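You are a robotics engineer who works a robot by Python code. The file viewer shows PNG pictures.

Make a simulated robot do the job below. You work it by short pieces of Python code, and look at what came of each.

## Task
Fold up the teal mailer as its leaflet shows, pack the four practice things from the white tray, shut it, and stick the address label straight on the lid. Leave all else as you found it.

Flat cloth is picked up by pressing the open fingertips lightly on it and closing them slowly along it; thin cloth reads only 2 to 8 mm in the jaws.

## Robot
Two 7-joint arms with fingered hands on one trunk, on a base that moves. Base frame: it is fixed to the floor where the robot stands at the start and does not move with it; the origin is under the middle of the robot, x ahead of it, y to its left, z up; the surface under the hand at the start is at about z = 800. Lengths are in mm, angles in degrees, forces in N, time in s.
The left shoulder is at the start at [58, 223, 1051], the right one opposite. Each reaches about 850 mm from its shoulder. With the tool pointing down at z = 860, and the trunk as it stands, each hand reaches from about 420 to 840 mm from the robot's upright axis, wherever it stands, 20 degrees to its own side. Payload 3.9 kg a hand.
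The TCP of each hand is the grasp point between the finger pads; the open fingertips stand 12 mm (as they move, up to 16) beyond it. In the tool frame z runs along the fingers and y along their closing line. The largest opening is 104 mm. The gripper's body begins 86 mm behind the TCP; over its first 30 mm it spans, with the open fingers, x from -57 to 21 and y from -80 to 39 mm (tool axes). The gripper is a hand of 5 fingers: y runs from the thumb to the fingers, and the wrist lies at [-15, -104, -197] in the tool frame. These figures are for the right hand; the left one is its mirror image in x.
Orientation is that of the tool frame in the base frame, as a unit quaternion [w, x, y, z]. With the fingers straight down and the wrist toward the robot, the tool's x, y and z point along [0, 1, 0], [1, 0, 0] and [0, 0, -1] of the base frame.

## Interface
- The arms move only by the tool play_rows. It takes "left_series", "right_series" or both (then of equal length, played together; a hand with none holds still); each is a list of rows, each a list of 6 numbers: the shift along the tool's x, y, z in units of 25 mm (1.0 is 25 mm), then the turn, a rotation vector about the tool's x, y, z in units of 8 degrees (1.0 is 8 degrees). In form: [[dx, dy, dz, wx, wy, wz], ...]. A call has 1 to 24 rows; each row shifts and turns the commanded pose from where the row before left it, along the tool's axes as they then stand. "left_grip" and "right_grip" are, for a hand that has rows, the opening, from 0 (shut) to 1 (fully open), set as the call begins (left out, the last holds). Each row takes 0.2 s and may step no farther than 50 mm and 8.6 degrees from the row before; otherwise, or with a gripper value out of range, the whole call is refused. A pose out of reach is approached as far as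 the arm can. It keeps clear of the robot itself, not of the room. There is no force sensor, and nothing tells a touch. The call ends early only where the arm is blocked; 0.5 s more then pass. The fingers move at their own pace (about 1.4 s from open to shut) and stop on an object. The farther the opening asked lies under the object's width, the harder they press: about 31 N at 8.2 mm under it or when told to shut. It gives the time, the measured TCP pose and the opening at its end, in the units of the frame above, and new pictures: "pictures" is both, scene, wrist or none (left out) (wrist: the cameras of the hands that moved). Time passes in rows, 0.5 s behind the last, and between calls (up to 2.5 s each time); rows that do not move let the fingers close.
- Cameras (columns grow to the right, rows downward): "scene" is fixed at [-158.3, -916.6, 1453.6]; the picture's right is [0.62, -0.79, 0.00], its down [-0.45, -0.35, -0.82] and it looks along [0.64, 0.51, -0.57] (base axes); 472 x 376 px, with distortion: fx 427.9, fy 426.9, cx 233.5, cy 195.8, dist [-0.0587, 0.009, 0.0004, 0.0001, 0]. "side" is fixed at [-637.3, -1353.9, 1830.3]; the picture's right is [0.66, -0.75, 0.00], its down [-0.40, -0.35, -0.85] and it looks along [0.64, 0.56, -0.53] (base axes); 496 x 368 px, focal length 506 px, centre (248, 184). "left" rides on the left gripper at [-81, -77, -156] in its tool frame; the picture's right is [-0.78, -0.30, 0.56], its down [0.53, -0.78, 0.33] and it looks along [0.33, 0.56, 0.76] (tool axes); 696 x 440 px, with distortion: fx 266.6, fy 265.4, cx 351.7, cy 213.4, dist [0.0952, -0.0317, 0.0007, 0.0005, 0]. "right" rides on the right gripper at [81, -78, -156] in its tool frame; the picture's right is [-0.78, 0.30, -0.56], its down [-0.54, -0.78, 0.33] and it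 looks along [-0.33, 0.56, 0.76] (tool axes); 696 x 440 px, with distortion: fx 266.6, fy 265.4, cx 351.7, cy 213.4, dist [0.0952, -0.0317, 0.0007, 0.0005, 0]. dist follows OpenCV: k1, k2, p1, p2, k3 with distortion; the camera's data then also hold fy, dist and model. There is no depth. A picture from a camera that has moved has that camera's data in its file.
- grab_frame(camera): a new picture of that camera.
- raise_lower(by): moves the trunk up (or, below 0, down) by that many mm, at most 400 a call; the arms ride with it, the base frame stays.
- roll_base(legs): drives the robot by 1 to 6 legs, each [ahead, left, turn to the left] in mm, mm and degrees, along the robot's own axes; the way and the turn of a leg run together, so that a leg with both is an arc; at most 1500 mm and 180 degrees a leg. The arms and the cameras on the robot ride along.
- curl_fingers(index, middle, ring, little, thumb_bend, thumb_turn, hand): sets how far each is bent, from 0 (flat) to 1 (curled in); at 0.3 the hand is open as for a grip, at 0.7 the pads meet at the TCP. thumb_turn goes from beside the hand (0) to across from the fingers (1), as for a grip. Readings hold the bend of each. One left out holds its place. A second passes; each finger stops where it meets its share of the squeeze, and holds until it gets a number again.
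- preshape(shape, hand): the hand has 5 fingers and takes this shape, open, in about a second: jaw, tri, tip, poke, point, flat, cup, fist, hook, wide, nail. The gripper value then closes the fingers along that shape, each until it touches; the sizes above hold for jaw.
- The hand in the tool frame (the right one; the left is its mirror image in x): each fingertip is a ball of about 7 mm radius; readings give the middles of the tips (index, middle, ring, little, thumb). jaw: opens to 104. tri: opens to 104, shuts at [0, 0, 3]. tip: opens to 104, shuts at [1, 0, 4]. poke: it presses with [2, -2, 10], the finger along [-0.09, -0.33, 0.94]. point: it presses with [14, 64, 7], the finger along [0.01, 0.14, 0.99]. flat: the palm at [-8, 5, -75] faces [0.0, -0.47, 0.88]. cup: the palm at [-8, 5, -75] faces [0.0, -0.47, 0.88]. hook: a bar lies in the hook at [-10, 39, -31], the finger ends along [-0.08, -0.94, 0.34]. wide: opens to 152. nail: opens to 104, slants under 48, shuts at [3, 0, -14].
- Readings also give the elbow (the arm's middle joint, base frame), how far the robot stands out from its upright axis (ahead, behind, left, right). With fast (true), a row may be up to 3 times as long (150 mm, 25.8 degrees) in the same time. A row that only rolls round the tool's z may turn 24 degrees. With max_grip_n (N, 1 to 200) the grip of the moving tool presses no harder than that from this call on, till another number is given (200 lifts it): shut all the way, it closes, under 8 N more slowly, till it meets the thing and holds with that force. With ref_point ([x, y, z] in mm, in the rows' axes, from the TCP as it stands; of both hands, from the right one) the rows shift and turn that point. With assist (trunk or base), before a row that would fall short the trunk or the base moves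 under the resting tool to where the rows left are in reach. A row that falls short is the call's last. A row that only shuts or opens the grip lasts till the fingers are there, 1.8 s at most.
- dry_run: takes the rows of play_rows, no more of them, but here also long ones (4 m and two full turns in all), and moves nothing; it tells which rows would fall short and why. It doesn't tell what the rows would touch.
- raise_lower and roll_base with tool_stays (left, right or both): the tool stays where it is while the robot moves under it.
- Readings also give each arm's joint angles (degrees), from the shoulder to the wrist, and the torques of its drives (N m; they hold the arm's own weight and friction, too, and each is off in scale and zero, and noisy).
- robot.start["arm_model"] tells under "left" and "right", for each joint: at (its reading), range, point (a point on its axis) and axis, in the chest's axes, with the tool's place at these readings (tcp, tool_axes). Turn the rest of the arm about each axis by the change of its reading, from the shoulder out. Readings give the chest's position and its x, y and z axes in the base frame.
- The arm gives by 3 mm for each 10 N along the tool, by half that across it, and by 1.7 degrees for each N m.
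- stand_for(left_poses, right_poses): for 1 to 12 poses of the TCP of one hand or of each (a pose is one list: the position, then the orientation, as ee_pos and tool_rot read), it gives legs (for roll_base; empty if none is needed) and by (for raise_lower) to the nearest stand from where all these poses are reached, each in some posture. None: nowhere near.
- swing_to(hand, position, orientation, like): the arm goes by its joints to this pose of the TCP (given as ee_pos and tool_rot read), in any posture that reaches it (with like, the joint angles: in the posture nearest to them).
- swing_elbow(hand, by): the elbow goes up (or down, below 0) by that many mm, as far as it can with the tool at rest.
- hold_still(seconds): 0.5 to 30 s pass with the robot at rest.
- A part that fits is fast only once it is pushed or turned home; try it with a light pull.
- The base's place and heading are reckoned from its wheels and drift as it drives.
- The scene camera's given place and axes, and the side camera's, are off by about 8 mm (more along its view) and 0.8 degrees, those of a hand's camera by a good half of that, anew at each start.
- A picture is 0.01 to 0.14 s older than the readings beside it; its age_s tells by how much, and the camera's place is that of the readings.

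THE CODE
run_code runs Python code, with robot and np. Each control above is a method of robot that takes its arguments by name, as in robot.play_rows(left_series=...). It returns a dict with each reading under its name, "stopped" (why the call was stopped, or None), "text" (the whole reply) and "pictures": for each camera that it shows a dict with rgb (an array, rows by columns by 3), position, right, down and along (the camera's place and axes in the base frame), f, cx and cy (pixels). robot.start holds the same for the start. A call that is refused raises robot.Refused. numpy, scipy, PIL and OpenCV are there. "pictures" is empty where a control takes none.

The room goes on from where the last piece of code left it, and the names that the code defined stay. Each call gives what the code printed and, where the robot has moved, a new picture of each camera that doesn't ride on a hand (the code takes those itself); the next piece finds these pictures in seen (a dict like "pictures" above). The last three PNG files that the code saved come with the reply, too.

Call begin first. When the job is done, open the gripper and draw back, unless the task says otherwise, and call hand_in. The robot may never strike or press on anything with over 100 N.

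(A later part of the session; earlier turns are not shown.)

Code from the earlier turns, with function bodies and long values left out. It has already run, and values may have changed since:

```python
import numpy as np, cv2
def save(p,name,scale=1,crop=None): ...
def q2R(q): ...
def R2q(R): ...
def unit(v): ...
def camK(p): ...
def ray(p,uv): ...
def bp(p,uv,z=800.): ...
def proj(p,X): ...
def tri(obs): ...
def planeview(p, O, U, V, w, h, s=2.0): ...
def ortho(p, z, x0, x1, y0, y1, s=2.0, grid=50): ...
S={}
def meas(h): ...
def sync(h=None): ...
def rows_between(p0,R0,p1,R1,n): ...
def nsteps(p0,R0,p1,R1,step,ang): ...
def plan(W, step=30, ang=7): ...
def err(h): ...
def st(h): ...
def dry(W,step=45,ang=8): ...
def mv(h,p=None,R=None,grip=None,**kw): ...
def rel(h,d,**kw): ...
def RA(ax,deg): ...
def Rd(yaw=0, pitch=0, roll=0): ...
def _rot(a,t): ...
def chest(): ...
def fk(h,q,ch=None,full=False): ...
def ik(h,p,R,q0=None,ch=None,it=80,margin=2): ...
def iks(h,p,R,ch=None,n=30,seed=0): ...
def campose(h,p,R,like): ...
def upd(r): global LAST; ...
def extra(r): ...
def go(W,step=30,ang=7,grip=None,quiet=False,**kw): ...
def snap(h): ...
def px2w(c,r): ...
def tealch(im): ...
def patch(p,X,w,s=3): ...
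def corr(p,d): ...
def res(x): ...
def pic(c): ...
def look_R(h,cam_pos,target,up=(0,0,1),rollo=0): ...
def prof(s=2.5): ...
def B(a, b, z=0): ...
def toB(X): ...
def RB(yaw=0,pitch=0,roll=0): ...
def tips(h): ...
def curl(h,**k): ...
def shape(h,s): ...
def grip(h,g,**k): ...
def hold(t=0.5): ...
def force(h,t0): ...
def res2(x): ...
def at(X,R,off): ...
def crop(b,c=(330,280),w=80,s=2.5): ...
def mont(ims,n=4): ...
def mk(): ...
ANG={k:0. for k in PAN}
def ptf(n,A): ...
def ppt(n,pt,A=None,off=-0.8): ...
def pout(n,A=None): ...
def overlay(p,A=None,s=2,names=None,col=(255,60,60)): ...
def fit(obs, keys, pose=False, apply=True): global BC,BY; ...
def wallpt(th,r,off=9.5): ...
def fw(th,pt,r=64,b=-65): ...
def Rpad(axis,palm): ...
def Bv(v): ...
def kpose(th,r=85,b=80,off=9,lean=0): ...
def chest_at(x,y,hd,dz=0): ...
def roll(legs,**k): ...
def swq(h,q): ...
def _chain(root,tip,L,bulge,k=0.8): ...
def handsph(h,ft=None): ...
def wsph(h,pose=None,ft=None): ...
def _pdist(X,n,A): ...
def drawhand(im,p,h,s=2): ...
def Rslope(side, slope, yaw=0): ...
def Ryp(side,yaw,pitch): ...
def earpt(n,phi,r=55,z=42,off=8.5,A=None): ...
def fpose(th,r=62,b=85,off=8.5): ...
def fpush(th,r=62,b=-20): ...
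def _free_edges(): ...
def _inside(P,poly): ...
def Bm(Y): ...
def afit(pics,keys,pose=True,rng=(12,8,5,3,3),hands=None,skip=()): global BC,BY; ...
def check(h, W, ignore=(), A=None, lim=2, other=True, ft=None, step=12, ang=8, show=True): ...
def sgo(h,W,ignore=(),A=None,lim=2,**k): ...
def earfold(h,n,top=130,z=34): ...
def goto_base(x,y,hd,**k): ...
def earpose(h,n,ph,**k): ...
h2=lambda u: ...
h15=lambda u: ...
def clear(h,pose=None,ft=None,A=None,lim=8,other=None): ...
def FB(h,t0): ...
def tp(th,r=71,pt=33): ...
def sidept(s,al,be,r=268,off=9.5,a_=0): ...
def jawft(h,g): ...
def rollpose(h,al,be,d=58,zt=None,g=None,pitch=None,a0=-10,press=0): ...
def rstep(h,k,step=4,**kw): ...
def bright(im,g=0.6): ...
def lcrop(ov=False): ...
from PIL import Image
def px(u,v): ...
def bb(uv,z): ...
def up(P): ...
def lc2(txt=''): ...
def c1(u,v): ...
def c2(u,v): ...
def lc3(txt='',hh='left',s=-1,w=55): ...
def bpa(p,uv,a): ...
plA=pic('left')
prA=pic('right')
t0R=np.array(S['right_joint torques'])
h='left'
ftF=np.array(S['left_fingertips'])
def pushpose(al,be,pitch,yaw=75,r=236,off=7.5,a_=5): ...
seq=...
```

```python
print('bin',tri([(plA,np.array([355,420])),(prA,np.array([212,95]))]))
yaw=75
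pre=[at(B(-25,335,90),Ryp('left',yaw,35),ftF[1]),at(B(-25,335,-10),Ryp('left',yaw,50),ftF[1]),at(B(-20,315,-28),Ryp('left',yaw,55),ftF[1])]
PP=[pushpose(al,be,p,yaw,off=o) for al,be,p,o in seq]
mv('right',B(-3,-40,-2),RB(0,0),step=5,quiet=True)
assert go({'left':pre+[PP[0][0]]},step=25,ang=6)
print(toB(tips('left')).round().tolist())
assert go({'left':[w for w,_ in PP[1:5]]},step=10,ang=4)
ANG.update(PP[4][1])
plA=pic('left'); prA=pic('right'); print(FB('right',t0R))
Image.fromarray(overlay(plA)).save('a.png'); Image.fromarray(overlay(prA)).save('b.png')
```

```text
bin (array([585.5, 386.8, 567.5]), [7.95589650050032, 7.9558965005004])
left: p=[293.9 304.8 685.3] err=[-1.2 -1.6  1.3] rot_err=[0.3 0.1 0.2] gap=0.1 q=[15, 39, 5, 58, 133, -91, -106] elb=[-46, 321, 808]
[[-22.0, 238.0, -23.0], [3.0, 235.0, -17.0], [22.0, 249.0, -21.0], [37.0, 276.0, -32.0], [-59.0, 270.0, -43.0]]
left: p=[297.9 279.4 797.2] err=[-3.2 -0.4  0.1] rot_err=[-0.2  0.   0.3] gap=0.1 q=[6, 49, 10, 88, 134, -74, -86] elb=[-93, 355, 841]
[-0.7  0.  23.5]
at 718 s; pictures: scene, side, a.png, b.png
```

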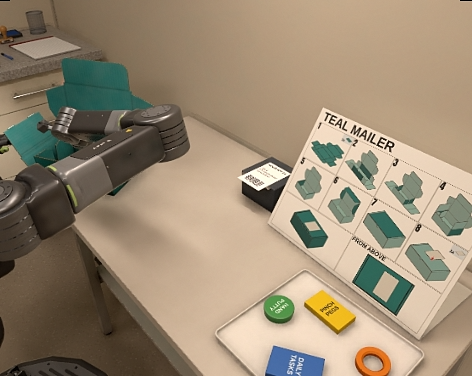

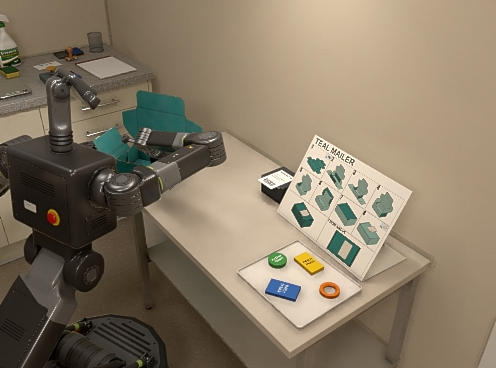

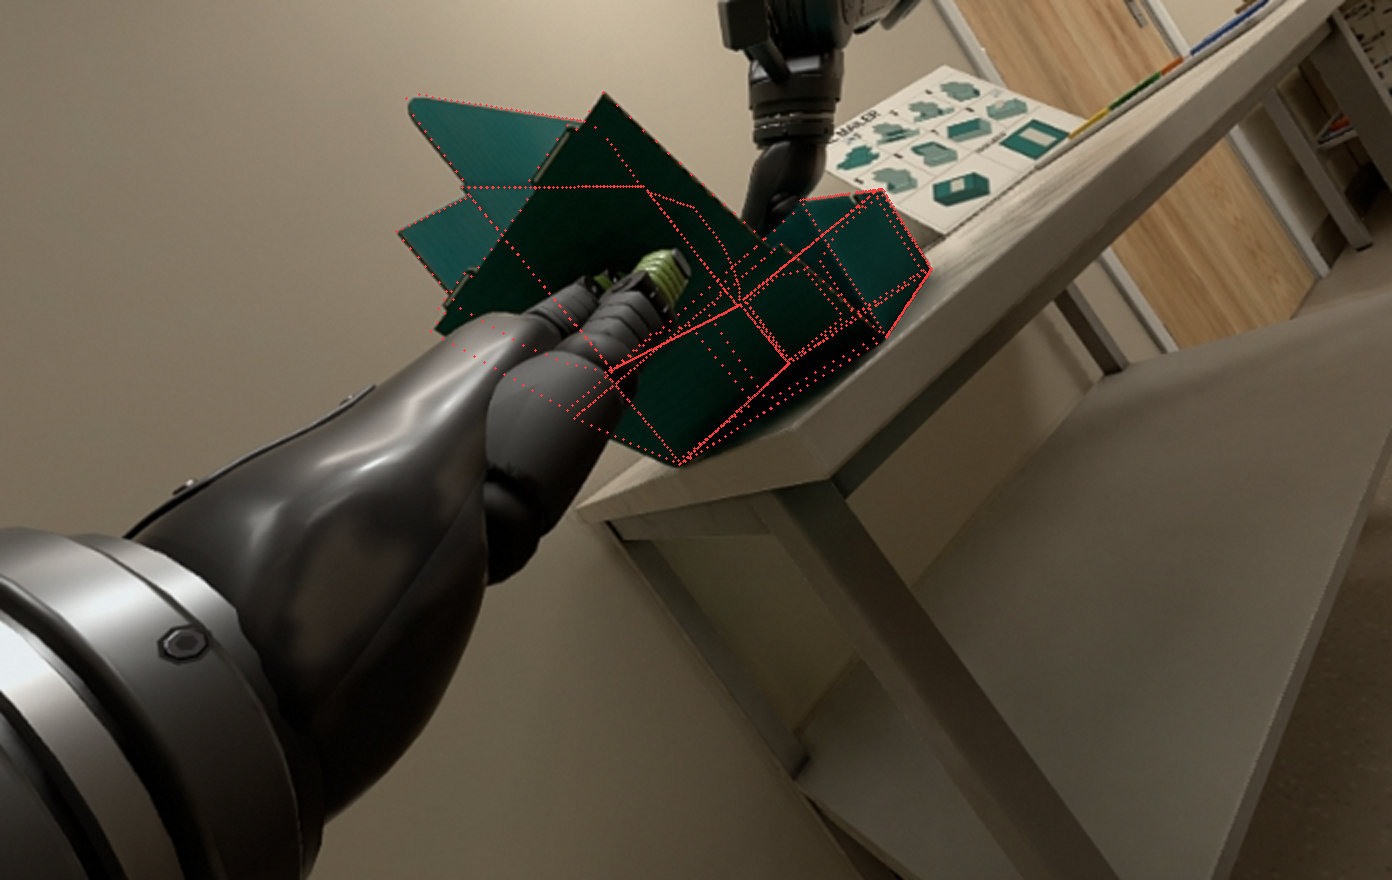

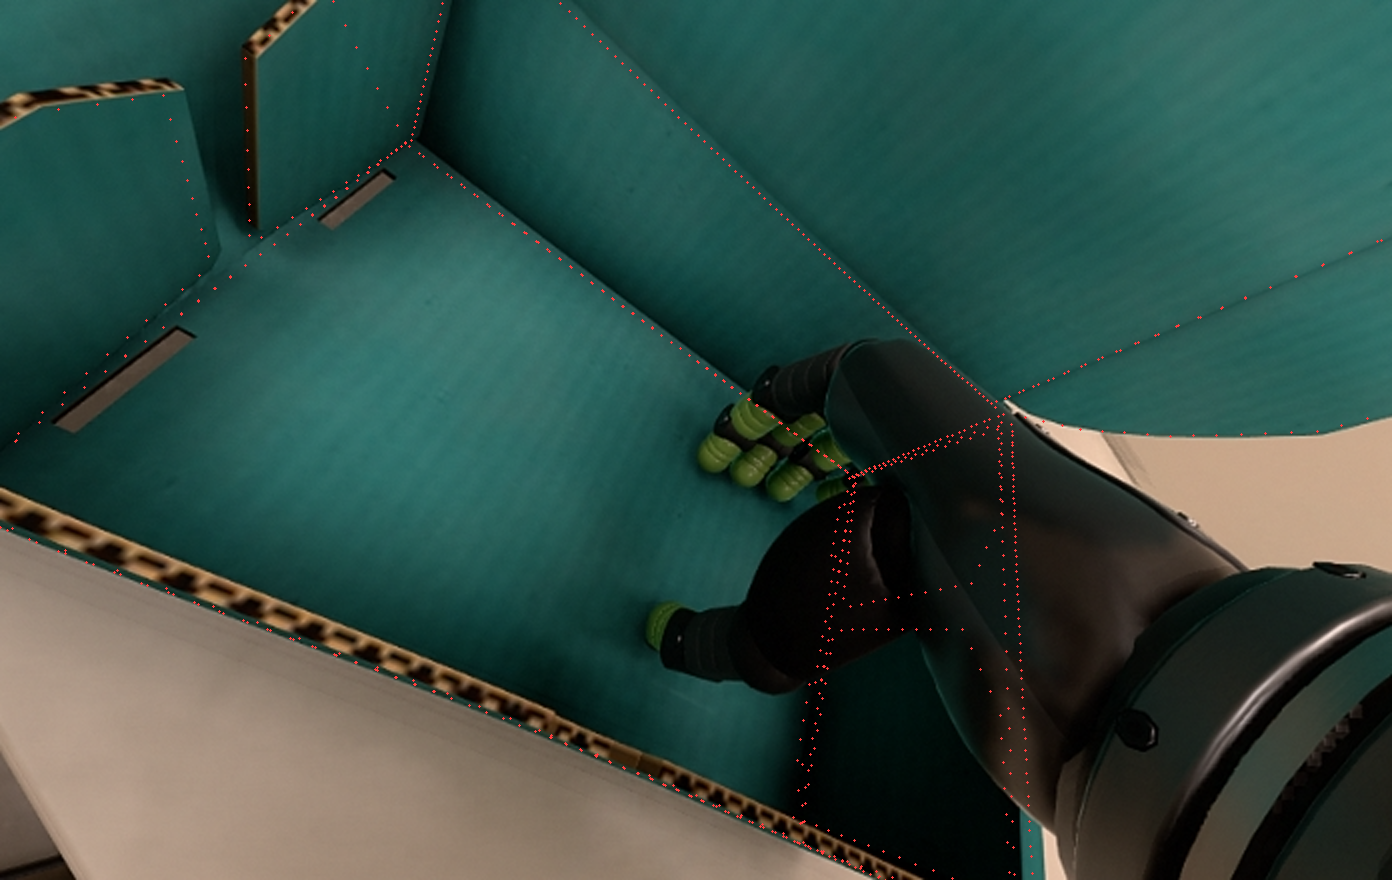

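```python
for (w,A_),s_ in list(zip(PP,seq))[6:]: print(s_[:2],clear('right',None,None,{**ANG,**A_},lim=14))
assert go({'left':[w for w,_ in PP[5:7]]},step=10,ang=4); ANG.update(PP[6][1])
t0=np.array(S['left_joint torques'])
for k in (7,8):
    assert go({'left':[PP[k][0]]},step=5,ang=3,quiet=True); ANG.update(PP[k][1]); print(seq[k],FB('left',t0),FB('right',t0R),toB(tips('left'))[1].round())
plA=pic('left'); prA=pic('right')
Image.fromarray(overlay(plA)).save('a.png'); Image.fromarray(overlay(prA)).save('b.png')
```

```text
(88, 6) base:middle3:1 base:index3:2 base:thumb3:2 F:thumb1:11 F:thumb2:14 table:middle3:3
(90, 25) base:middle3:1 base:index3:2 base:thumb3:2 F:thumb1:11 F:thumb2:14 table:middle3:3
(90, 45) base:middle3:1 base:index3:2 base:thumb3:2 F:thumb1:11 F:thumb2:14 table:middle3:3
(90, 65) base:middle3:1 base:index3:2 base:thumb3:2 F:thumb1:11 F:thumb2:14 table:middle3:3
(90, 82) base:middle3:1 base:index3:2 base:thumb3:2 F:thumb1:11 F:thumb2:14 table:middle3:3
left: p=[311.7 227.4 840.6] err=[-2.4 -0.6  0.6] rot_err=[-0.4  0.1  0.3] gap=0.1 q=[9, 58, 4, 105, 126, -60, -68] elb=[-88, 388, 882]
(90, 25, 32, 7.5) [-0.8  2.1  0.3] [-0.7  0.  23.6] [  3. 113. 121.]
(90, 45, 26, 7.5) [-1.5 -0.4  0.6] [-0.5 -0.1 23.5] [  3. 100. 120.]
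at 722 s; pictures: scene, side, a.png, b.png
```

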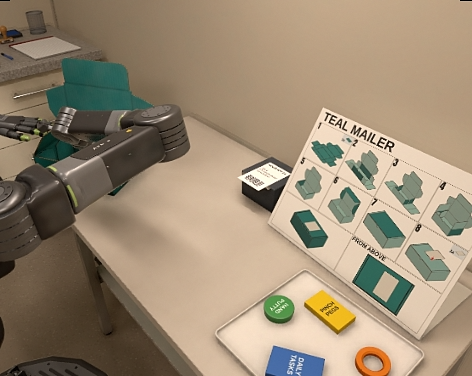

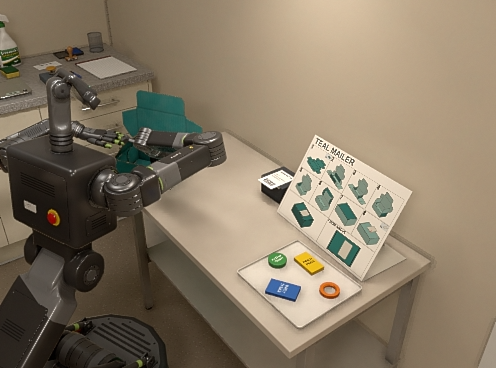

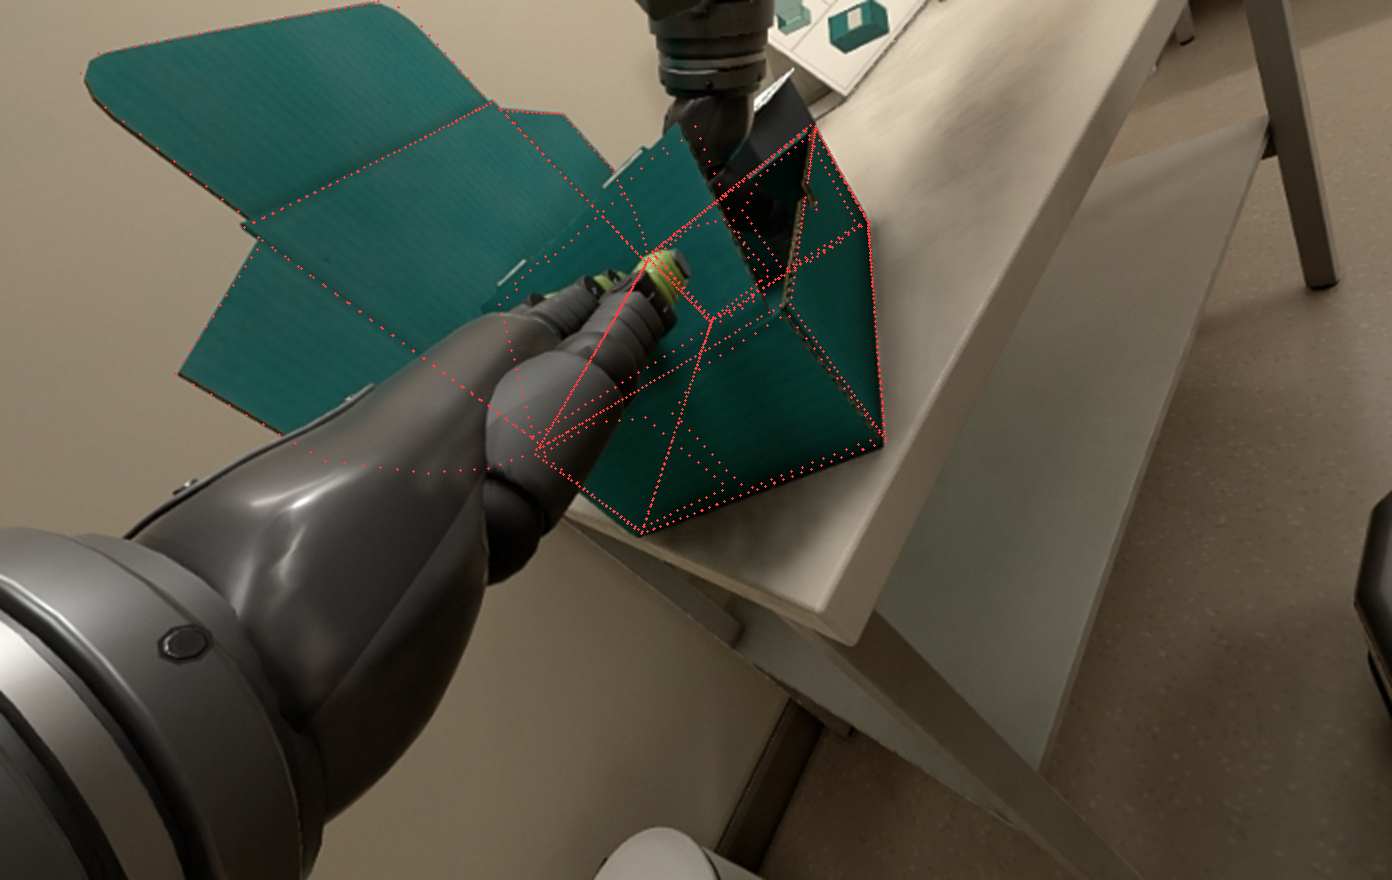

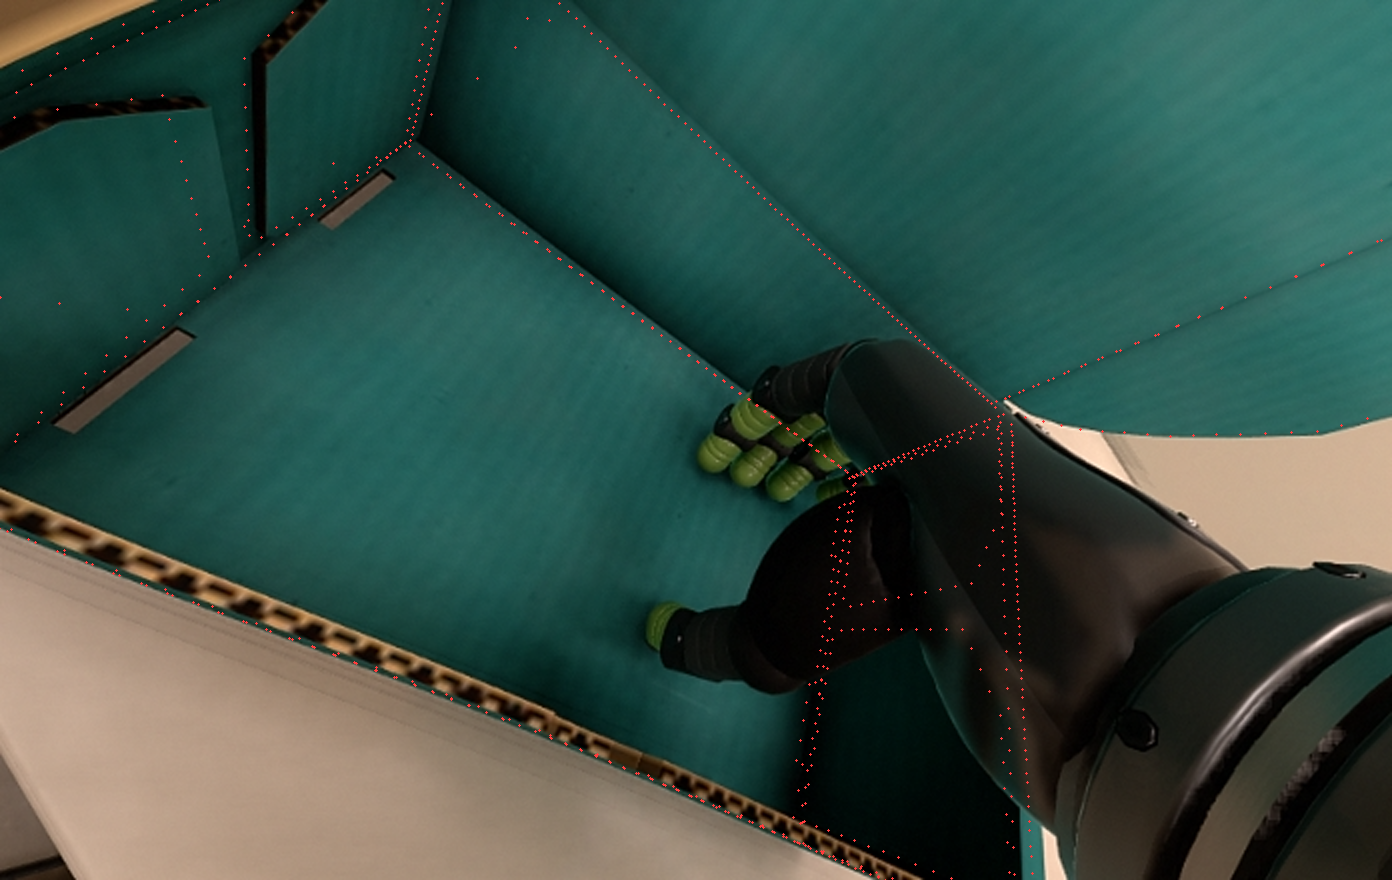

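```python
for k in (9,10):
    assert go({'left':[PP[k][0]]},step=5,ang=3,quiet=True); ANG.update(PP[k][1]); print(seq[k],FB('left',t0),FB('right',t0R),toB(tips('left'))[1].round())
plA=pic('left'); Image.fromarray(overlay(plA)).save('l.png')
back=[pushpose(90,60,18,yaw)[0],pushpose(85,45,24,yaw)[0],pushpose(65,44,34,yaw)[0],pushpose(46,44,40,yaw)[0],pushpose(46,44,40,yaw,off=40)[0]]
assert go({'left':back},step=10,ang=4)
ANG.update(SL=46,PL=22,IL=22)
plA=pic('left'); prA=pic('right')
Image.fromarray(overlay(plA)).save('a.png'); Image.fromarray(overlay(prA)).save('b.png')
```

```text
(90, 65, 18, 7.5) [-1.8  0.1  1.6] [-0.8 -0.1 23.8] [  2.  91. 110.]
(90, 82, 12, 7.5) [-2.6  0.1  2.2] [-0.6 -0.1 23.8] [ 4. 85. 99.]
left: p=[284.9 310.5 814.7] err=[-1.5 -0.2  0.5] rot_err=[-0.1  0.3 -0.1] gap=0.1 q=[3, 60, 10, 90, 135, -73, -82] elb=[-104, 391, 892]
at 728 s; pictures: scene, side, l.png, a.png, b.png
```

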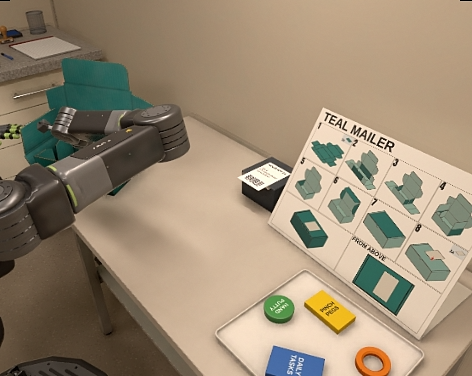

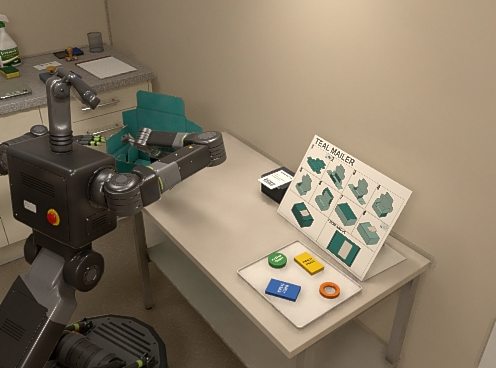

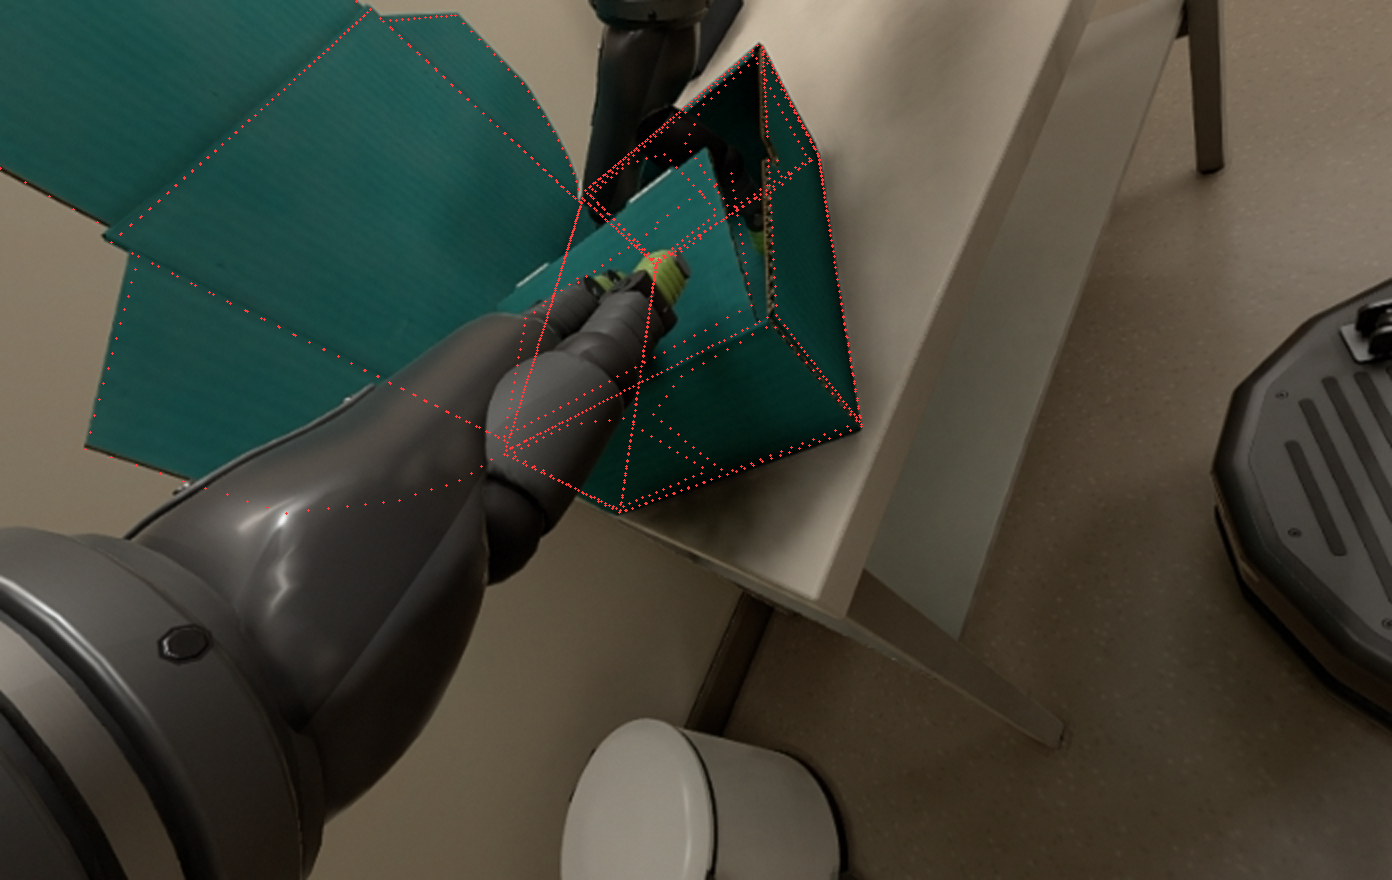

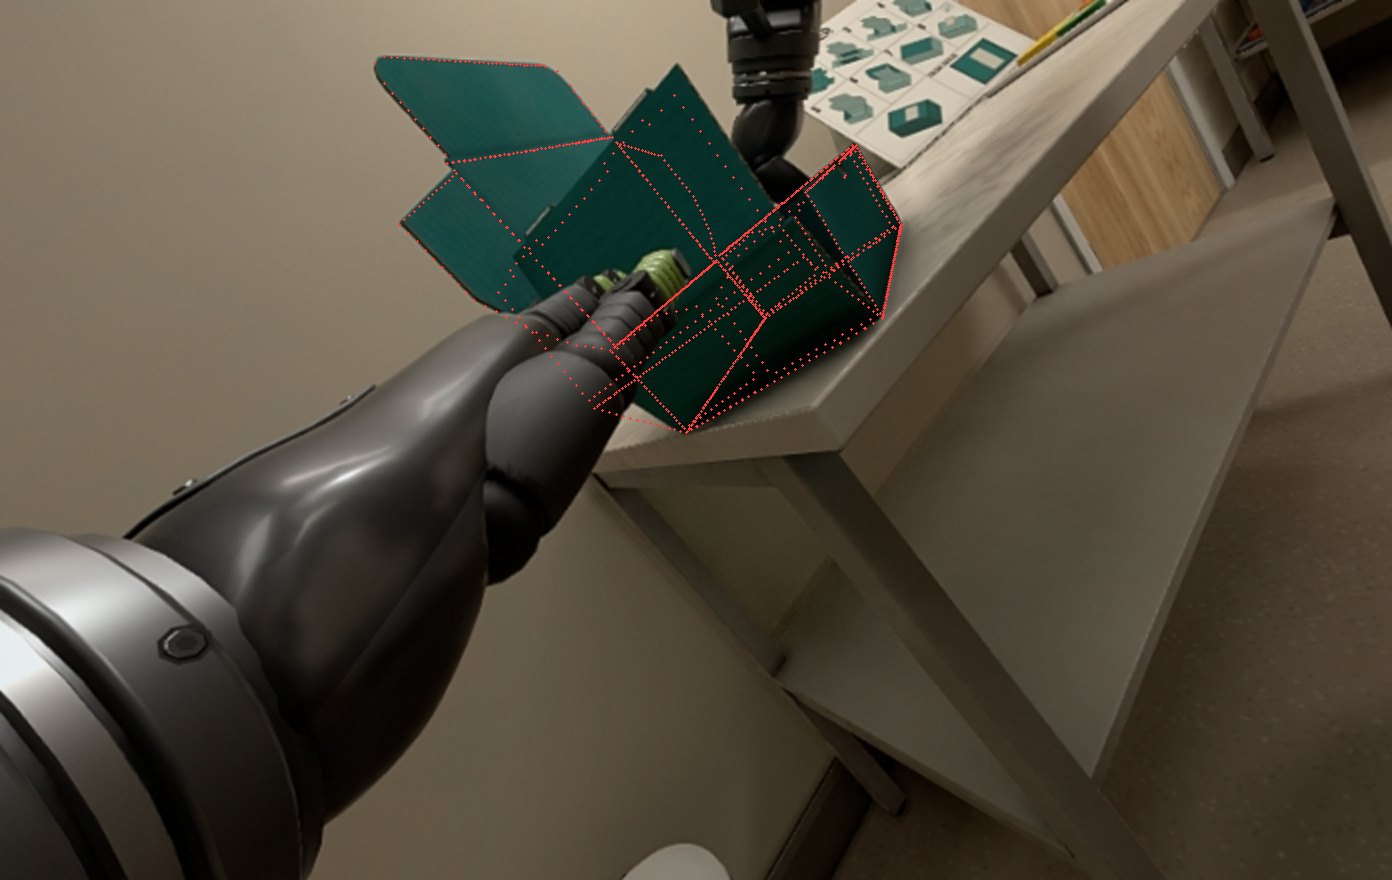

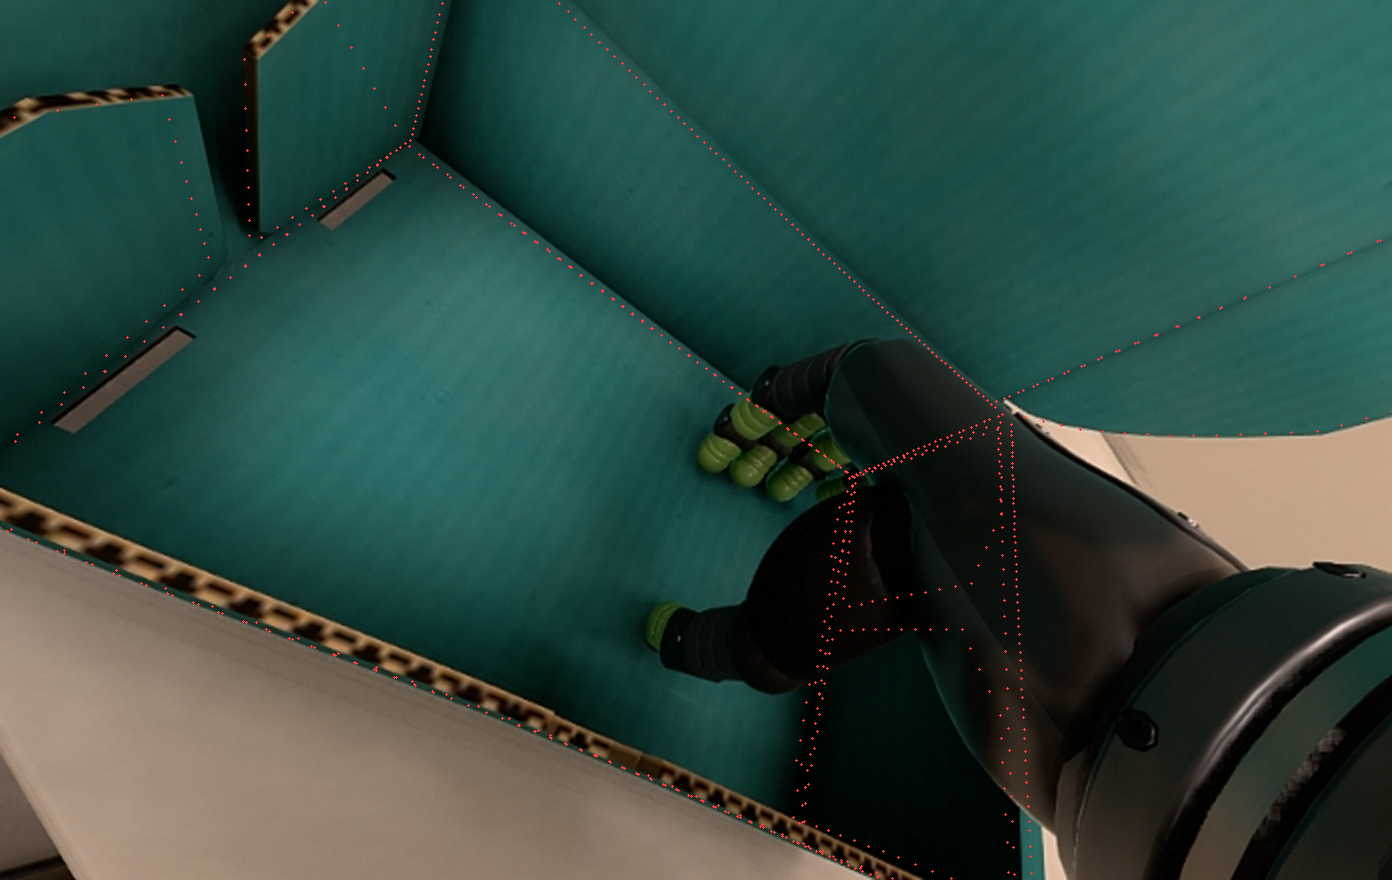

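```python
fit([(plA,'IL',(-70.6,282),(678,65)),(plA,'IL',(70.6,282),(515,258)),(plA,'SL',(-76.5,199.4),(797,213))],['SL','IL'])
print({k:round(ANG[k],1) for k in ('SL','PL','IL')})
Image.fromarray(overlay(plA)).save('a.png')
h='left'
RS=[dict(al=52,be=32,d=45,g=1,pitch=15),dict(al=60,be=36,d=45,g=1,pitch=15),dict(al=74,be=44,d=45,g=1,pitch=18),dict(al=90,be=56,d=45,g=1,pitch=22),dict(al=90,be=72,d=50,g=.85,pitch=25),dict(al=90,be=82,d=53,g=.7,pitch=25),dict(al=90,be=92,d=55,zt=60),dict(al=90,be=108,d=55,zt=54),dict(al=90,be=125,d=55,zt=48),dict(al=90,be=137,d=55,zt=42),dict(al=90,be=149,d=55,zt=36),dict(al=90,be=160,d=55,zt=31),dict(al=90,be=170,d=55,zt=27)]
Ws=[]
for k in RS:
    w,g,A_,ft,pt=rollpose(h,**k); Ws.append(w)
    print(k['al'],k['be'],round(g,2),round(pt),toB(w[0]).round(),clear(h,w,ft,{**ANG,**A_},lim=6,other=wsph('right')))
print(dry({h:Ws}))
```

```text
{'SL': np.float64(64.8), 'IL': np.float64(9.4)} [400.3  52.9] 18.99 res [ 0.8 -1.7 -0.6 -1.5 -1.7  2.6]
{'SL': 64.8, 'PL': 22, 'IL': 9.4}
52 32 1 15 [-10. 242. 101.] IL:middle2:-5 IL:middle3:-5 IL:ring3:0
60 36 1 15 [-10. 223. 109.] IL:middle2:-2 IL:middle3:-2 IL:ring3:1
74 44 1 18 [-10. 185. 112.] IL:middle3:-0 IL:index3:2 IL:ring3:3
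90 56 1 22 [-10. 140.  99.] IL:middle3:0 IL:index3:1 IL:ring3:4
90 72 0.85 25 [-10. 119.  90.] IL:middle3:-0 IL:index3:1 IL:ring3:4
90 82 0.7 25 [-10. 105.  85.] IL:middle3:-0 IL:index3:0 IL:ring3:4
90 92 0.58 23 [-10.  95.  79.] eFL:thumb3:-2 SL:thumb3:1 IL:index3:-0 IL:middle3:-0 IL:ring3:4
90 108 0.55 16 [-10.  95.  68.] eFL:thumb3:-2 SL:thumb3:1 IL:index3:-0 IL:middle3:-0 IL:ring3:4
90 125 0.48 8 [-10.  96.  57.] eFL:thumb3:-2 SL:thumb3:0 IL:index3:-0 IL:middle3:0 IL:ring3:4
90 137 0.42 5 [-10.  99.  49.] eFL:thumb3:-2 SL:thumb3:0 IL:index3:-0 IL:middle3:-0 IL:ring3:3
90 149 0.35 2 [-10. 103.  41.] eFL:thumb3:-2 SL:thumb3:0 IL:index3:-0 IL:middle3:-0 IL:ring3:3
90 160 0.26 1 [-10. 107.  36.] eFL:thumb3:-2 SL:thumb3:0 IL:index3:-0 IL:middle3:0 IL:ring3:2
90 170 0.18 0 [-10. 112.  31.] eFL:thumb3:-2 SL:thumb3:0 IL:index3:-0 IL:middle3:0 IL:ring3:1
every row is in reach
left fingertips at the last pose, as now bent (base frame): [[374.0, 59.0, 857.0], [399.0, 57.0, 852.0], [417.0, 72.0, 857.0], [430.0, 100.0, 870.0], [334.0, 87.0, 880.0]]
at 728 s; pictures: scene, side, a.png
```

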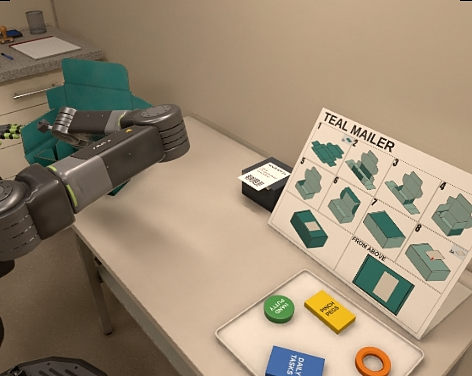

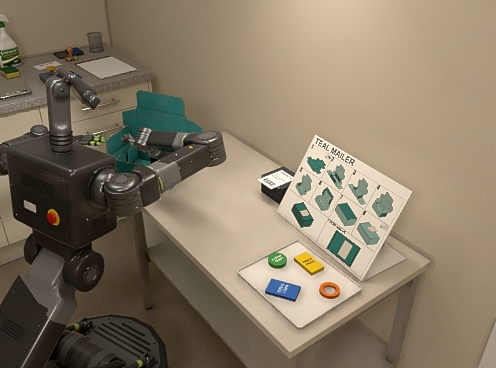

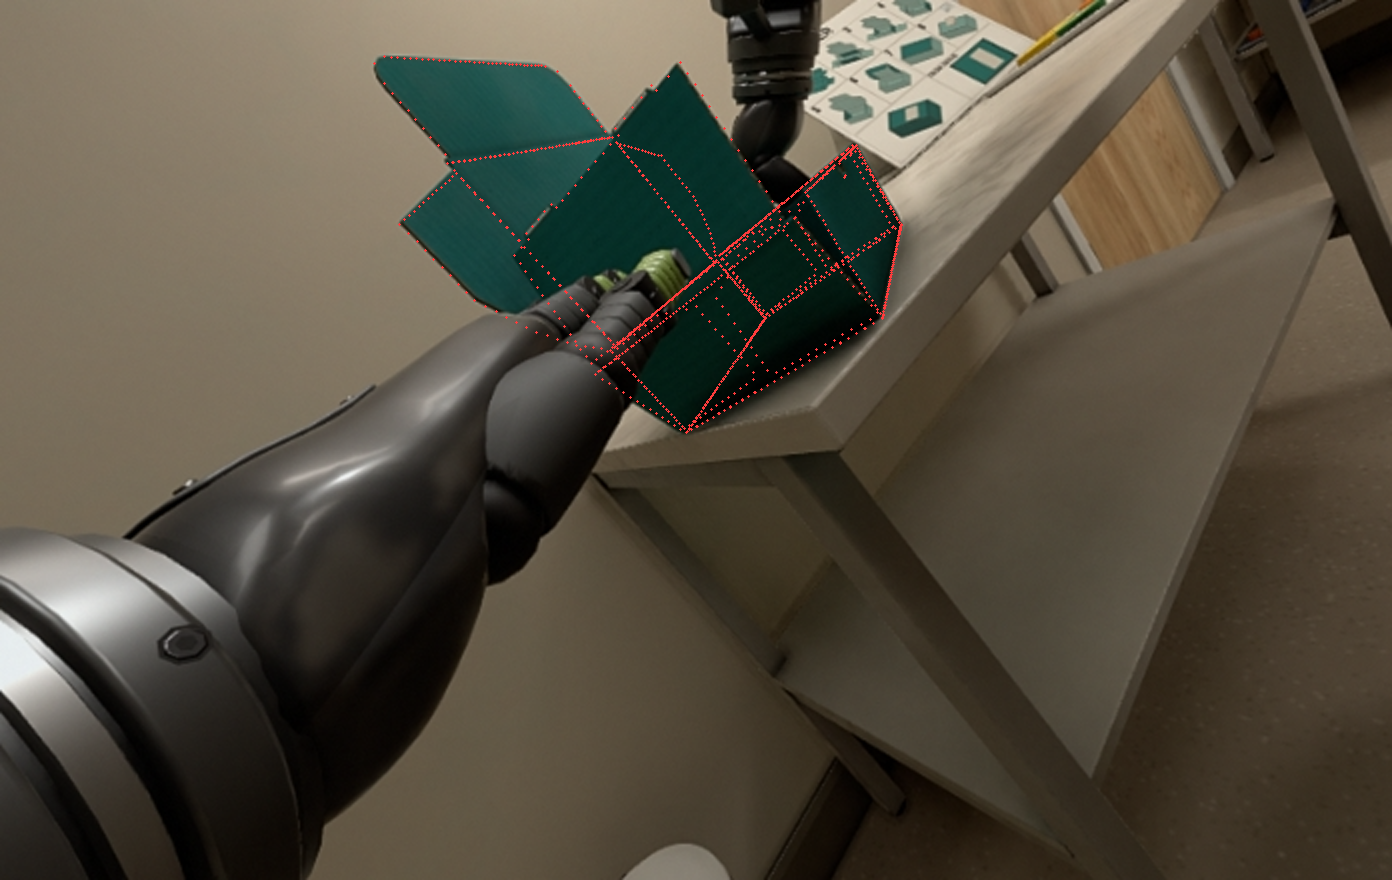

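```python
RS[0]=dict(al=64,be=32,d=45,g=1,pitch=20); RS[1]=dict(al=70,be=37,d=45,g=1,pitch=20); RS[2]=dict(al=80,be=45,d=45,g=1,pitch=21)
w0=rollpose(h,**RS[0],press=-30)[0]
assert go({h:[(B(-20,290,70),Ryp(h,80,30))]},step=20,quiet=True)
shape(h,'jaw'); grip(h,1.0,max_grip_n=31)
sgo(h,[w0],step=15,ignore=('table:',)); hold(0.5)
t0=np.array(S['left_joint torques'])
for k in RS[:7]: rstep(h,k)
print(FB('right',t0R))
plA=pic('left'); prA=pic('right')
Image.fromarray(overlay(plA)).save('a.png'); Image.fromarray(overlay(prA)).save('b.png')
```

```text
left: p=[310.  281.9 913.9] err=[-0.5 -0.3  2.2] rot_err=[-0.1 -0.2  0.4] gap=102.0 q=[45, 66, -16, 92, 122, -88, -61] elb=[-12, 414, 954]
64 32 1 gap 102.0 [-0.5 -0.3 -0.5] [[157.0, 125.0], [269.0, 85.0]]
70 37 1 gap 101.9 [-1.4  1.8  0.4] [[141.0, 127.0], [253.0, 88.0]]
80 45 1 gap 101.7 [-1.3  3.1  1.8] [[113.0, 127.0], [225.0, 85.0]]
90 56 1 gap 102.2 [-1.3  4.4  1.4] [[84.0, 120.0], [194.0, 77.0]]
90 72 0.85 gap 88.0 [-1.6  4.5  1.9] [[71.0, 110.0], [163.0, 67.0]]
90 82 0.7 gap 73.1 [-0.9  3.9  2.4] [[64.0, 102.0], [142.0, 66.0]]
90 92 0.58 gap 60.9 [-1.7  5.8  2.3] [[59.0, 93.0], [129.0, 64.0]]
[-0.8  0.8 24.1]
at 745 s; pictures: scene, side, a.png, b.png
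```

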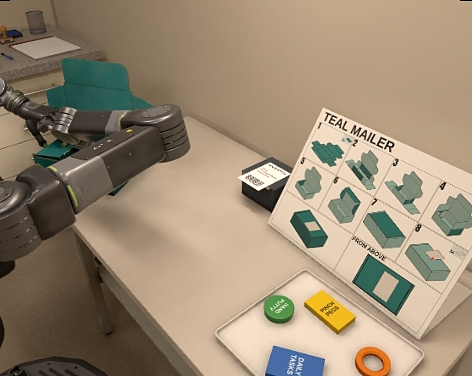

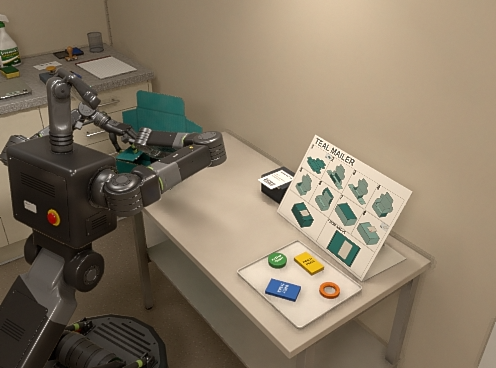

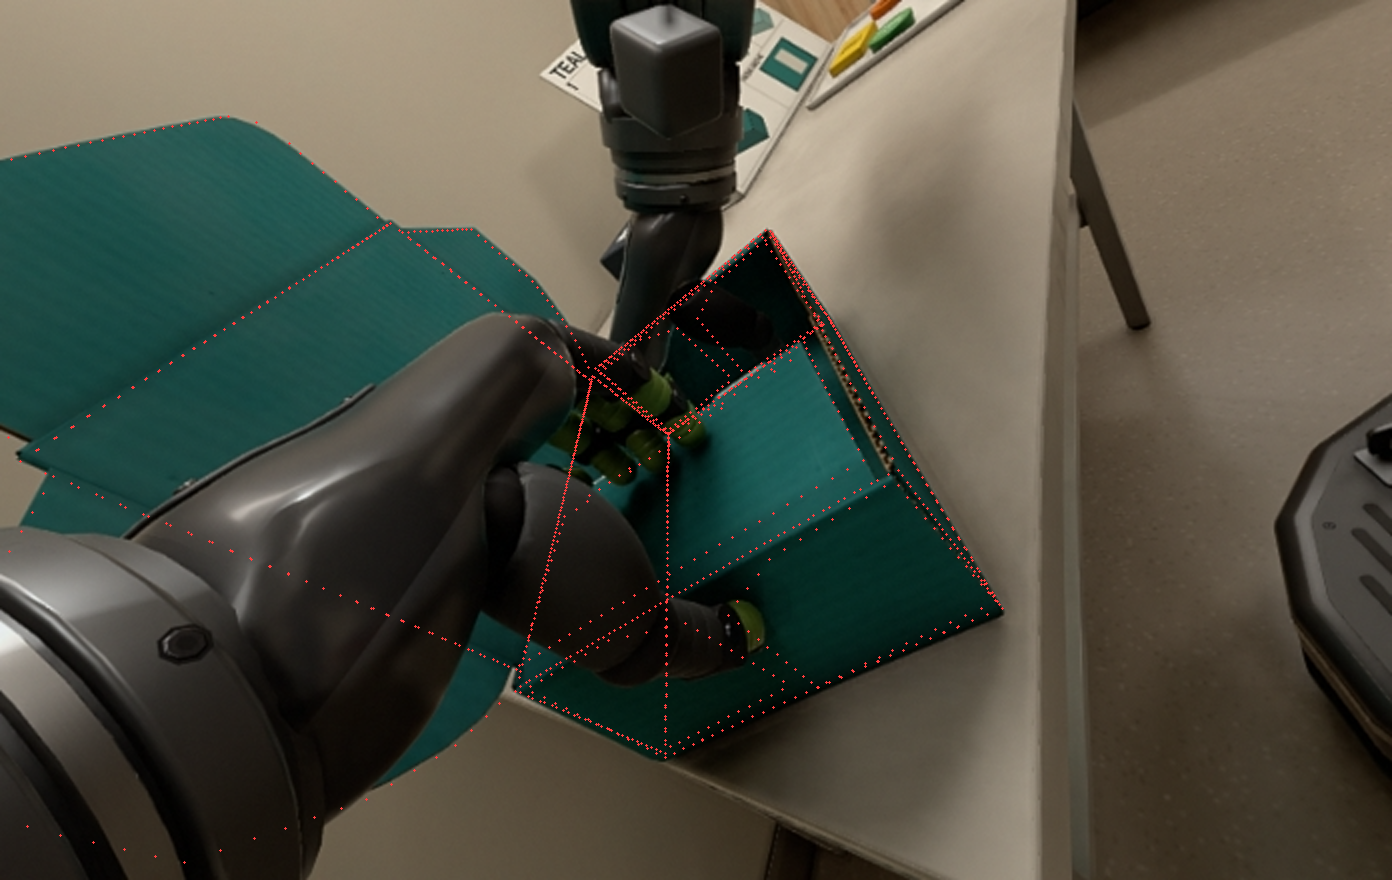

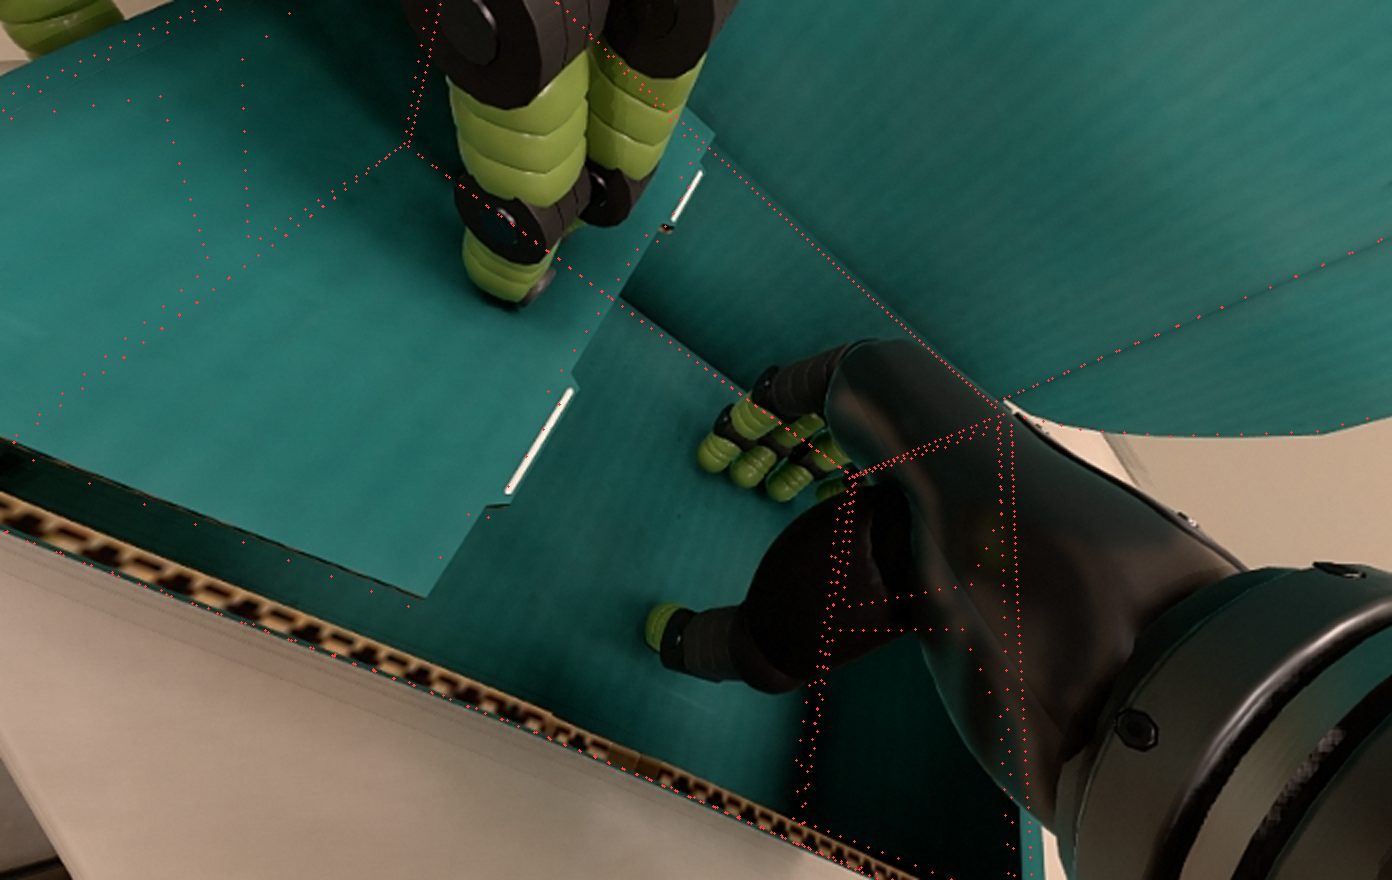

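```python
for k in RS[7:]: rstep(h,k)
rstep(h,dict(al=90,be=177,d=55,zt=27))
print(FB('right',t0R))
plA=pic('left'); prA=pic('right')
save(plA,'a.png',2); save({'rgb':bright(prA['rgb'],0.6)},'b.png',2)
```

```text
90 108 0.55 gap 47.6 [-2.1 10.5  5.5] [[67.0, 76.0], [127.0, 59.0]]
90 125 0.48 gap 51.3 [-1.6  4.7  2.1] [[62.0, 59.0], [129.0, 50.0]]
90 137 0.42 gap 42.8 [-1.8  6.6  3.2] [[71.0, 51.0], [128.0, 47.0]]
90 149 0.35 gap 32.7 [-1.6  8.   5.3] [[80.0, 40.0], [127.0, 39.0]]
90 160 0.26 gap 24.6 [-1.2 12.1  7.6] [[93.0, 38.0], [127.0, 38.0]]
90 170 0.18 gap 22.5 [-0.4  7.1 11.7] [[94.0, 37.0], [127.0, 37.0]]
90 177 0.12 gap 19.4 [-1.  -1.1 15.1] [[94.0, 36.0], [127.0, 38.0]]
[-0.2  1.1 23.5]
at 753 s; pictures: scene, side, a.png, b.png
```

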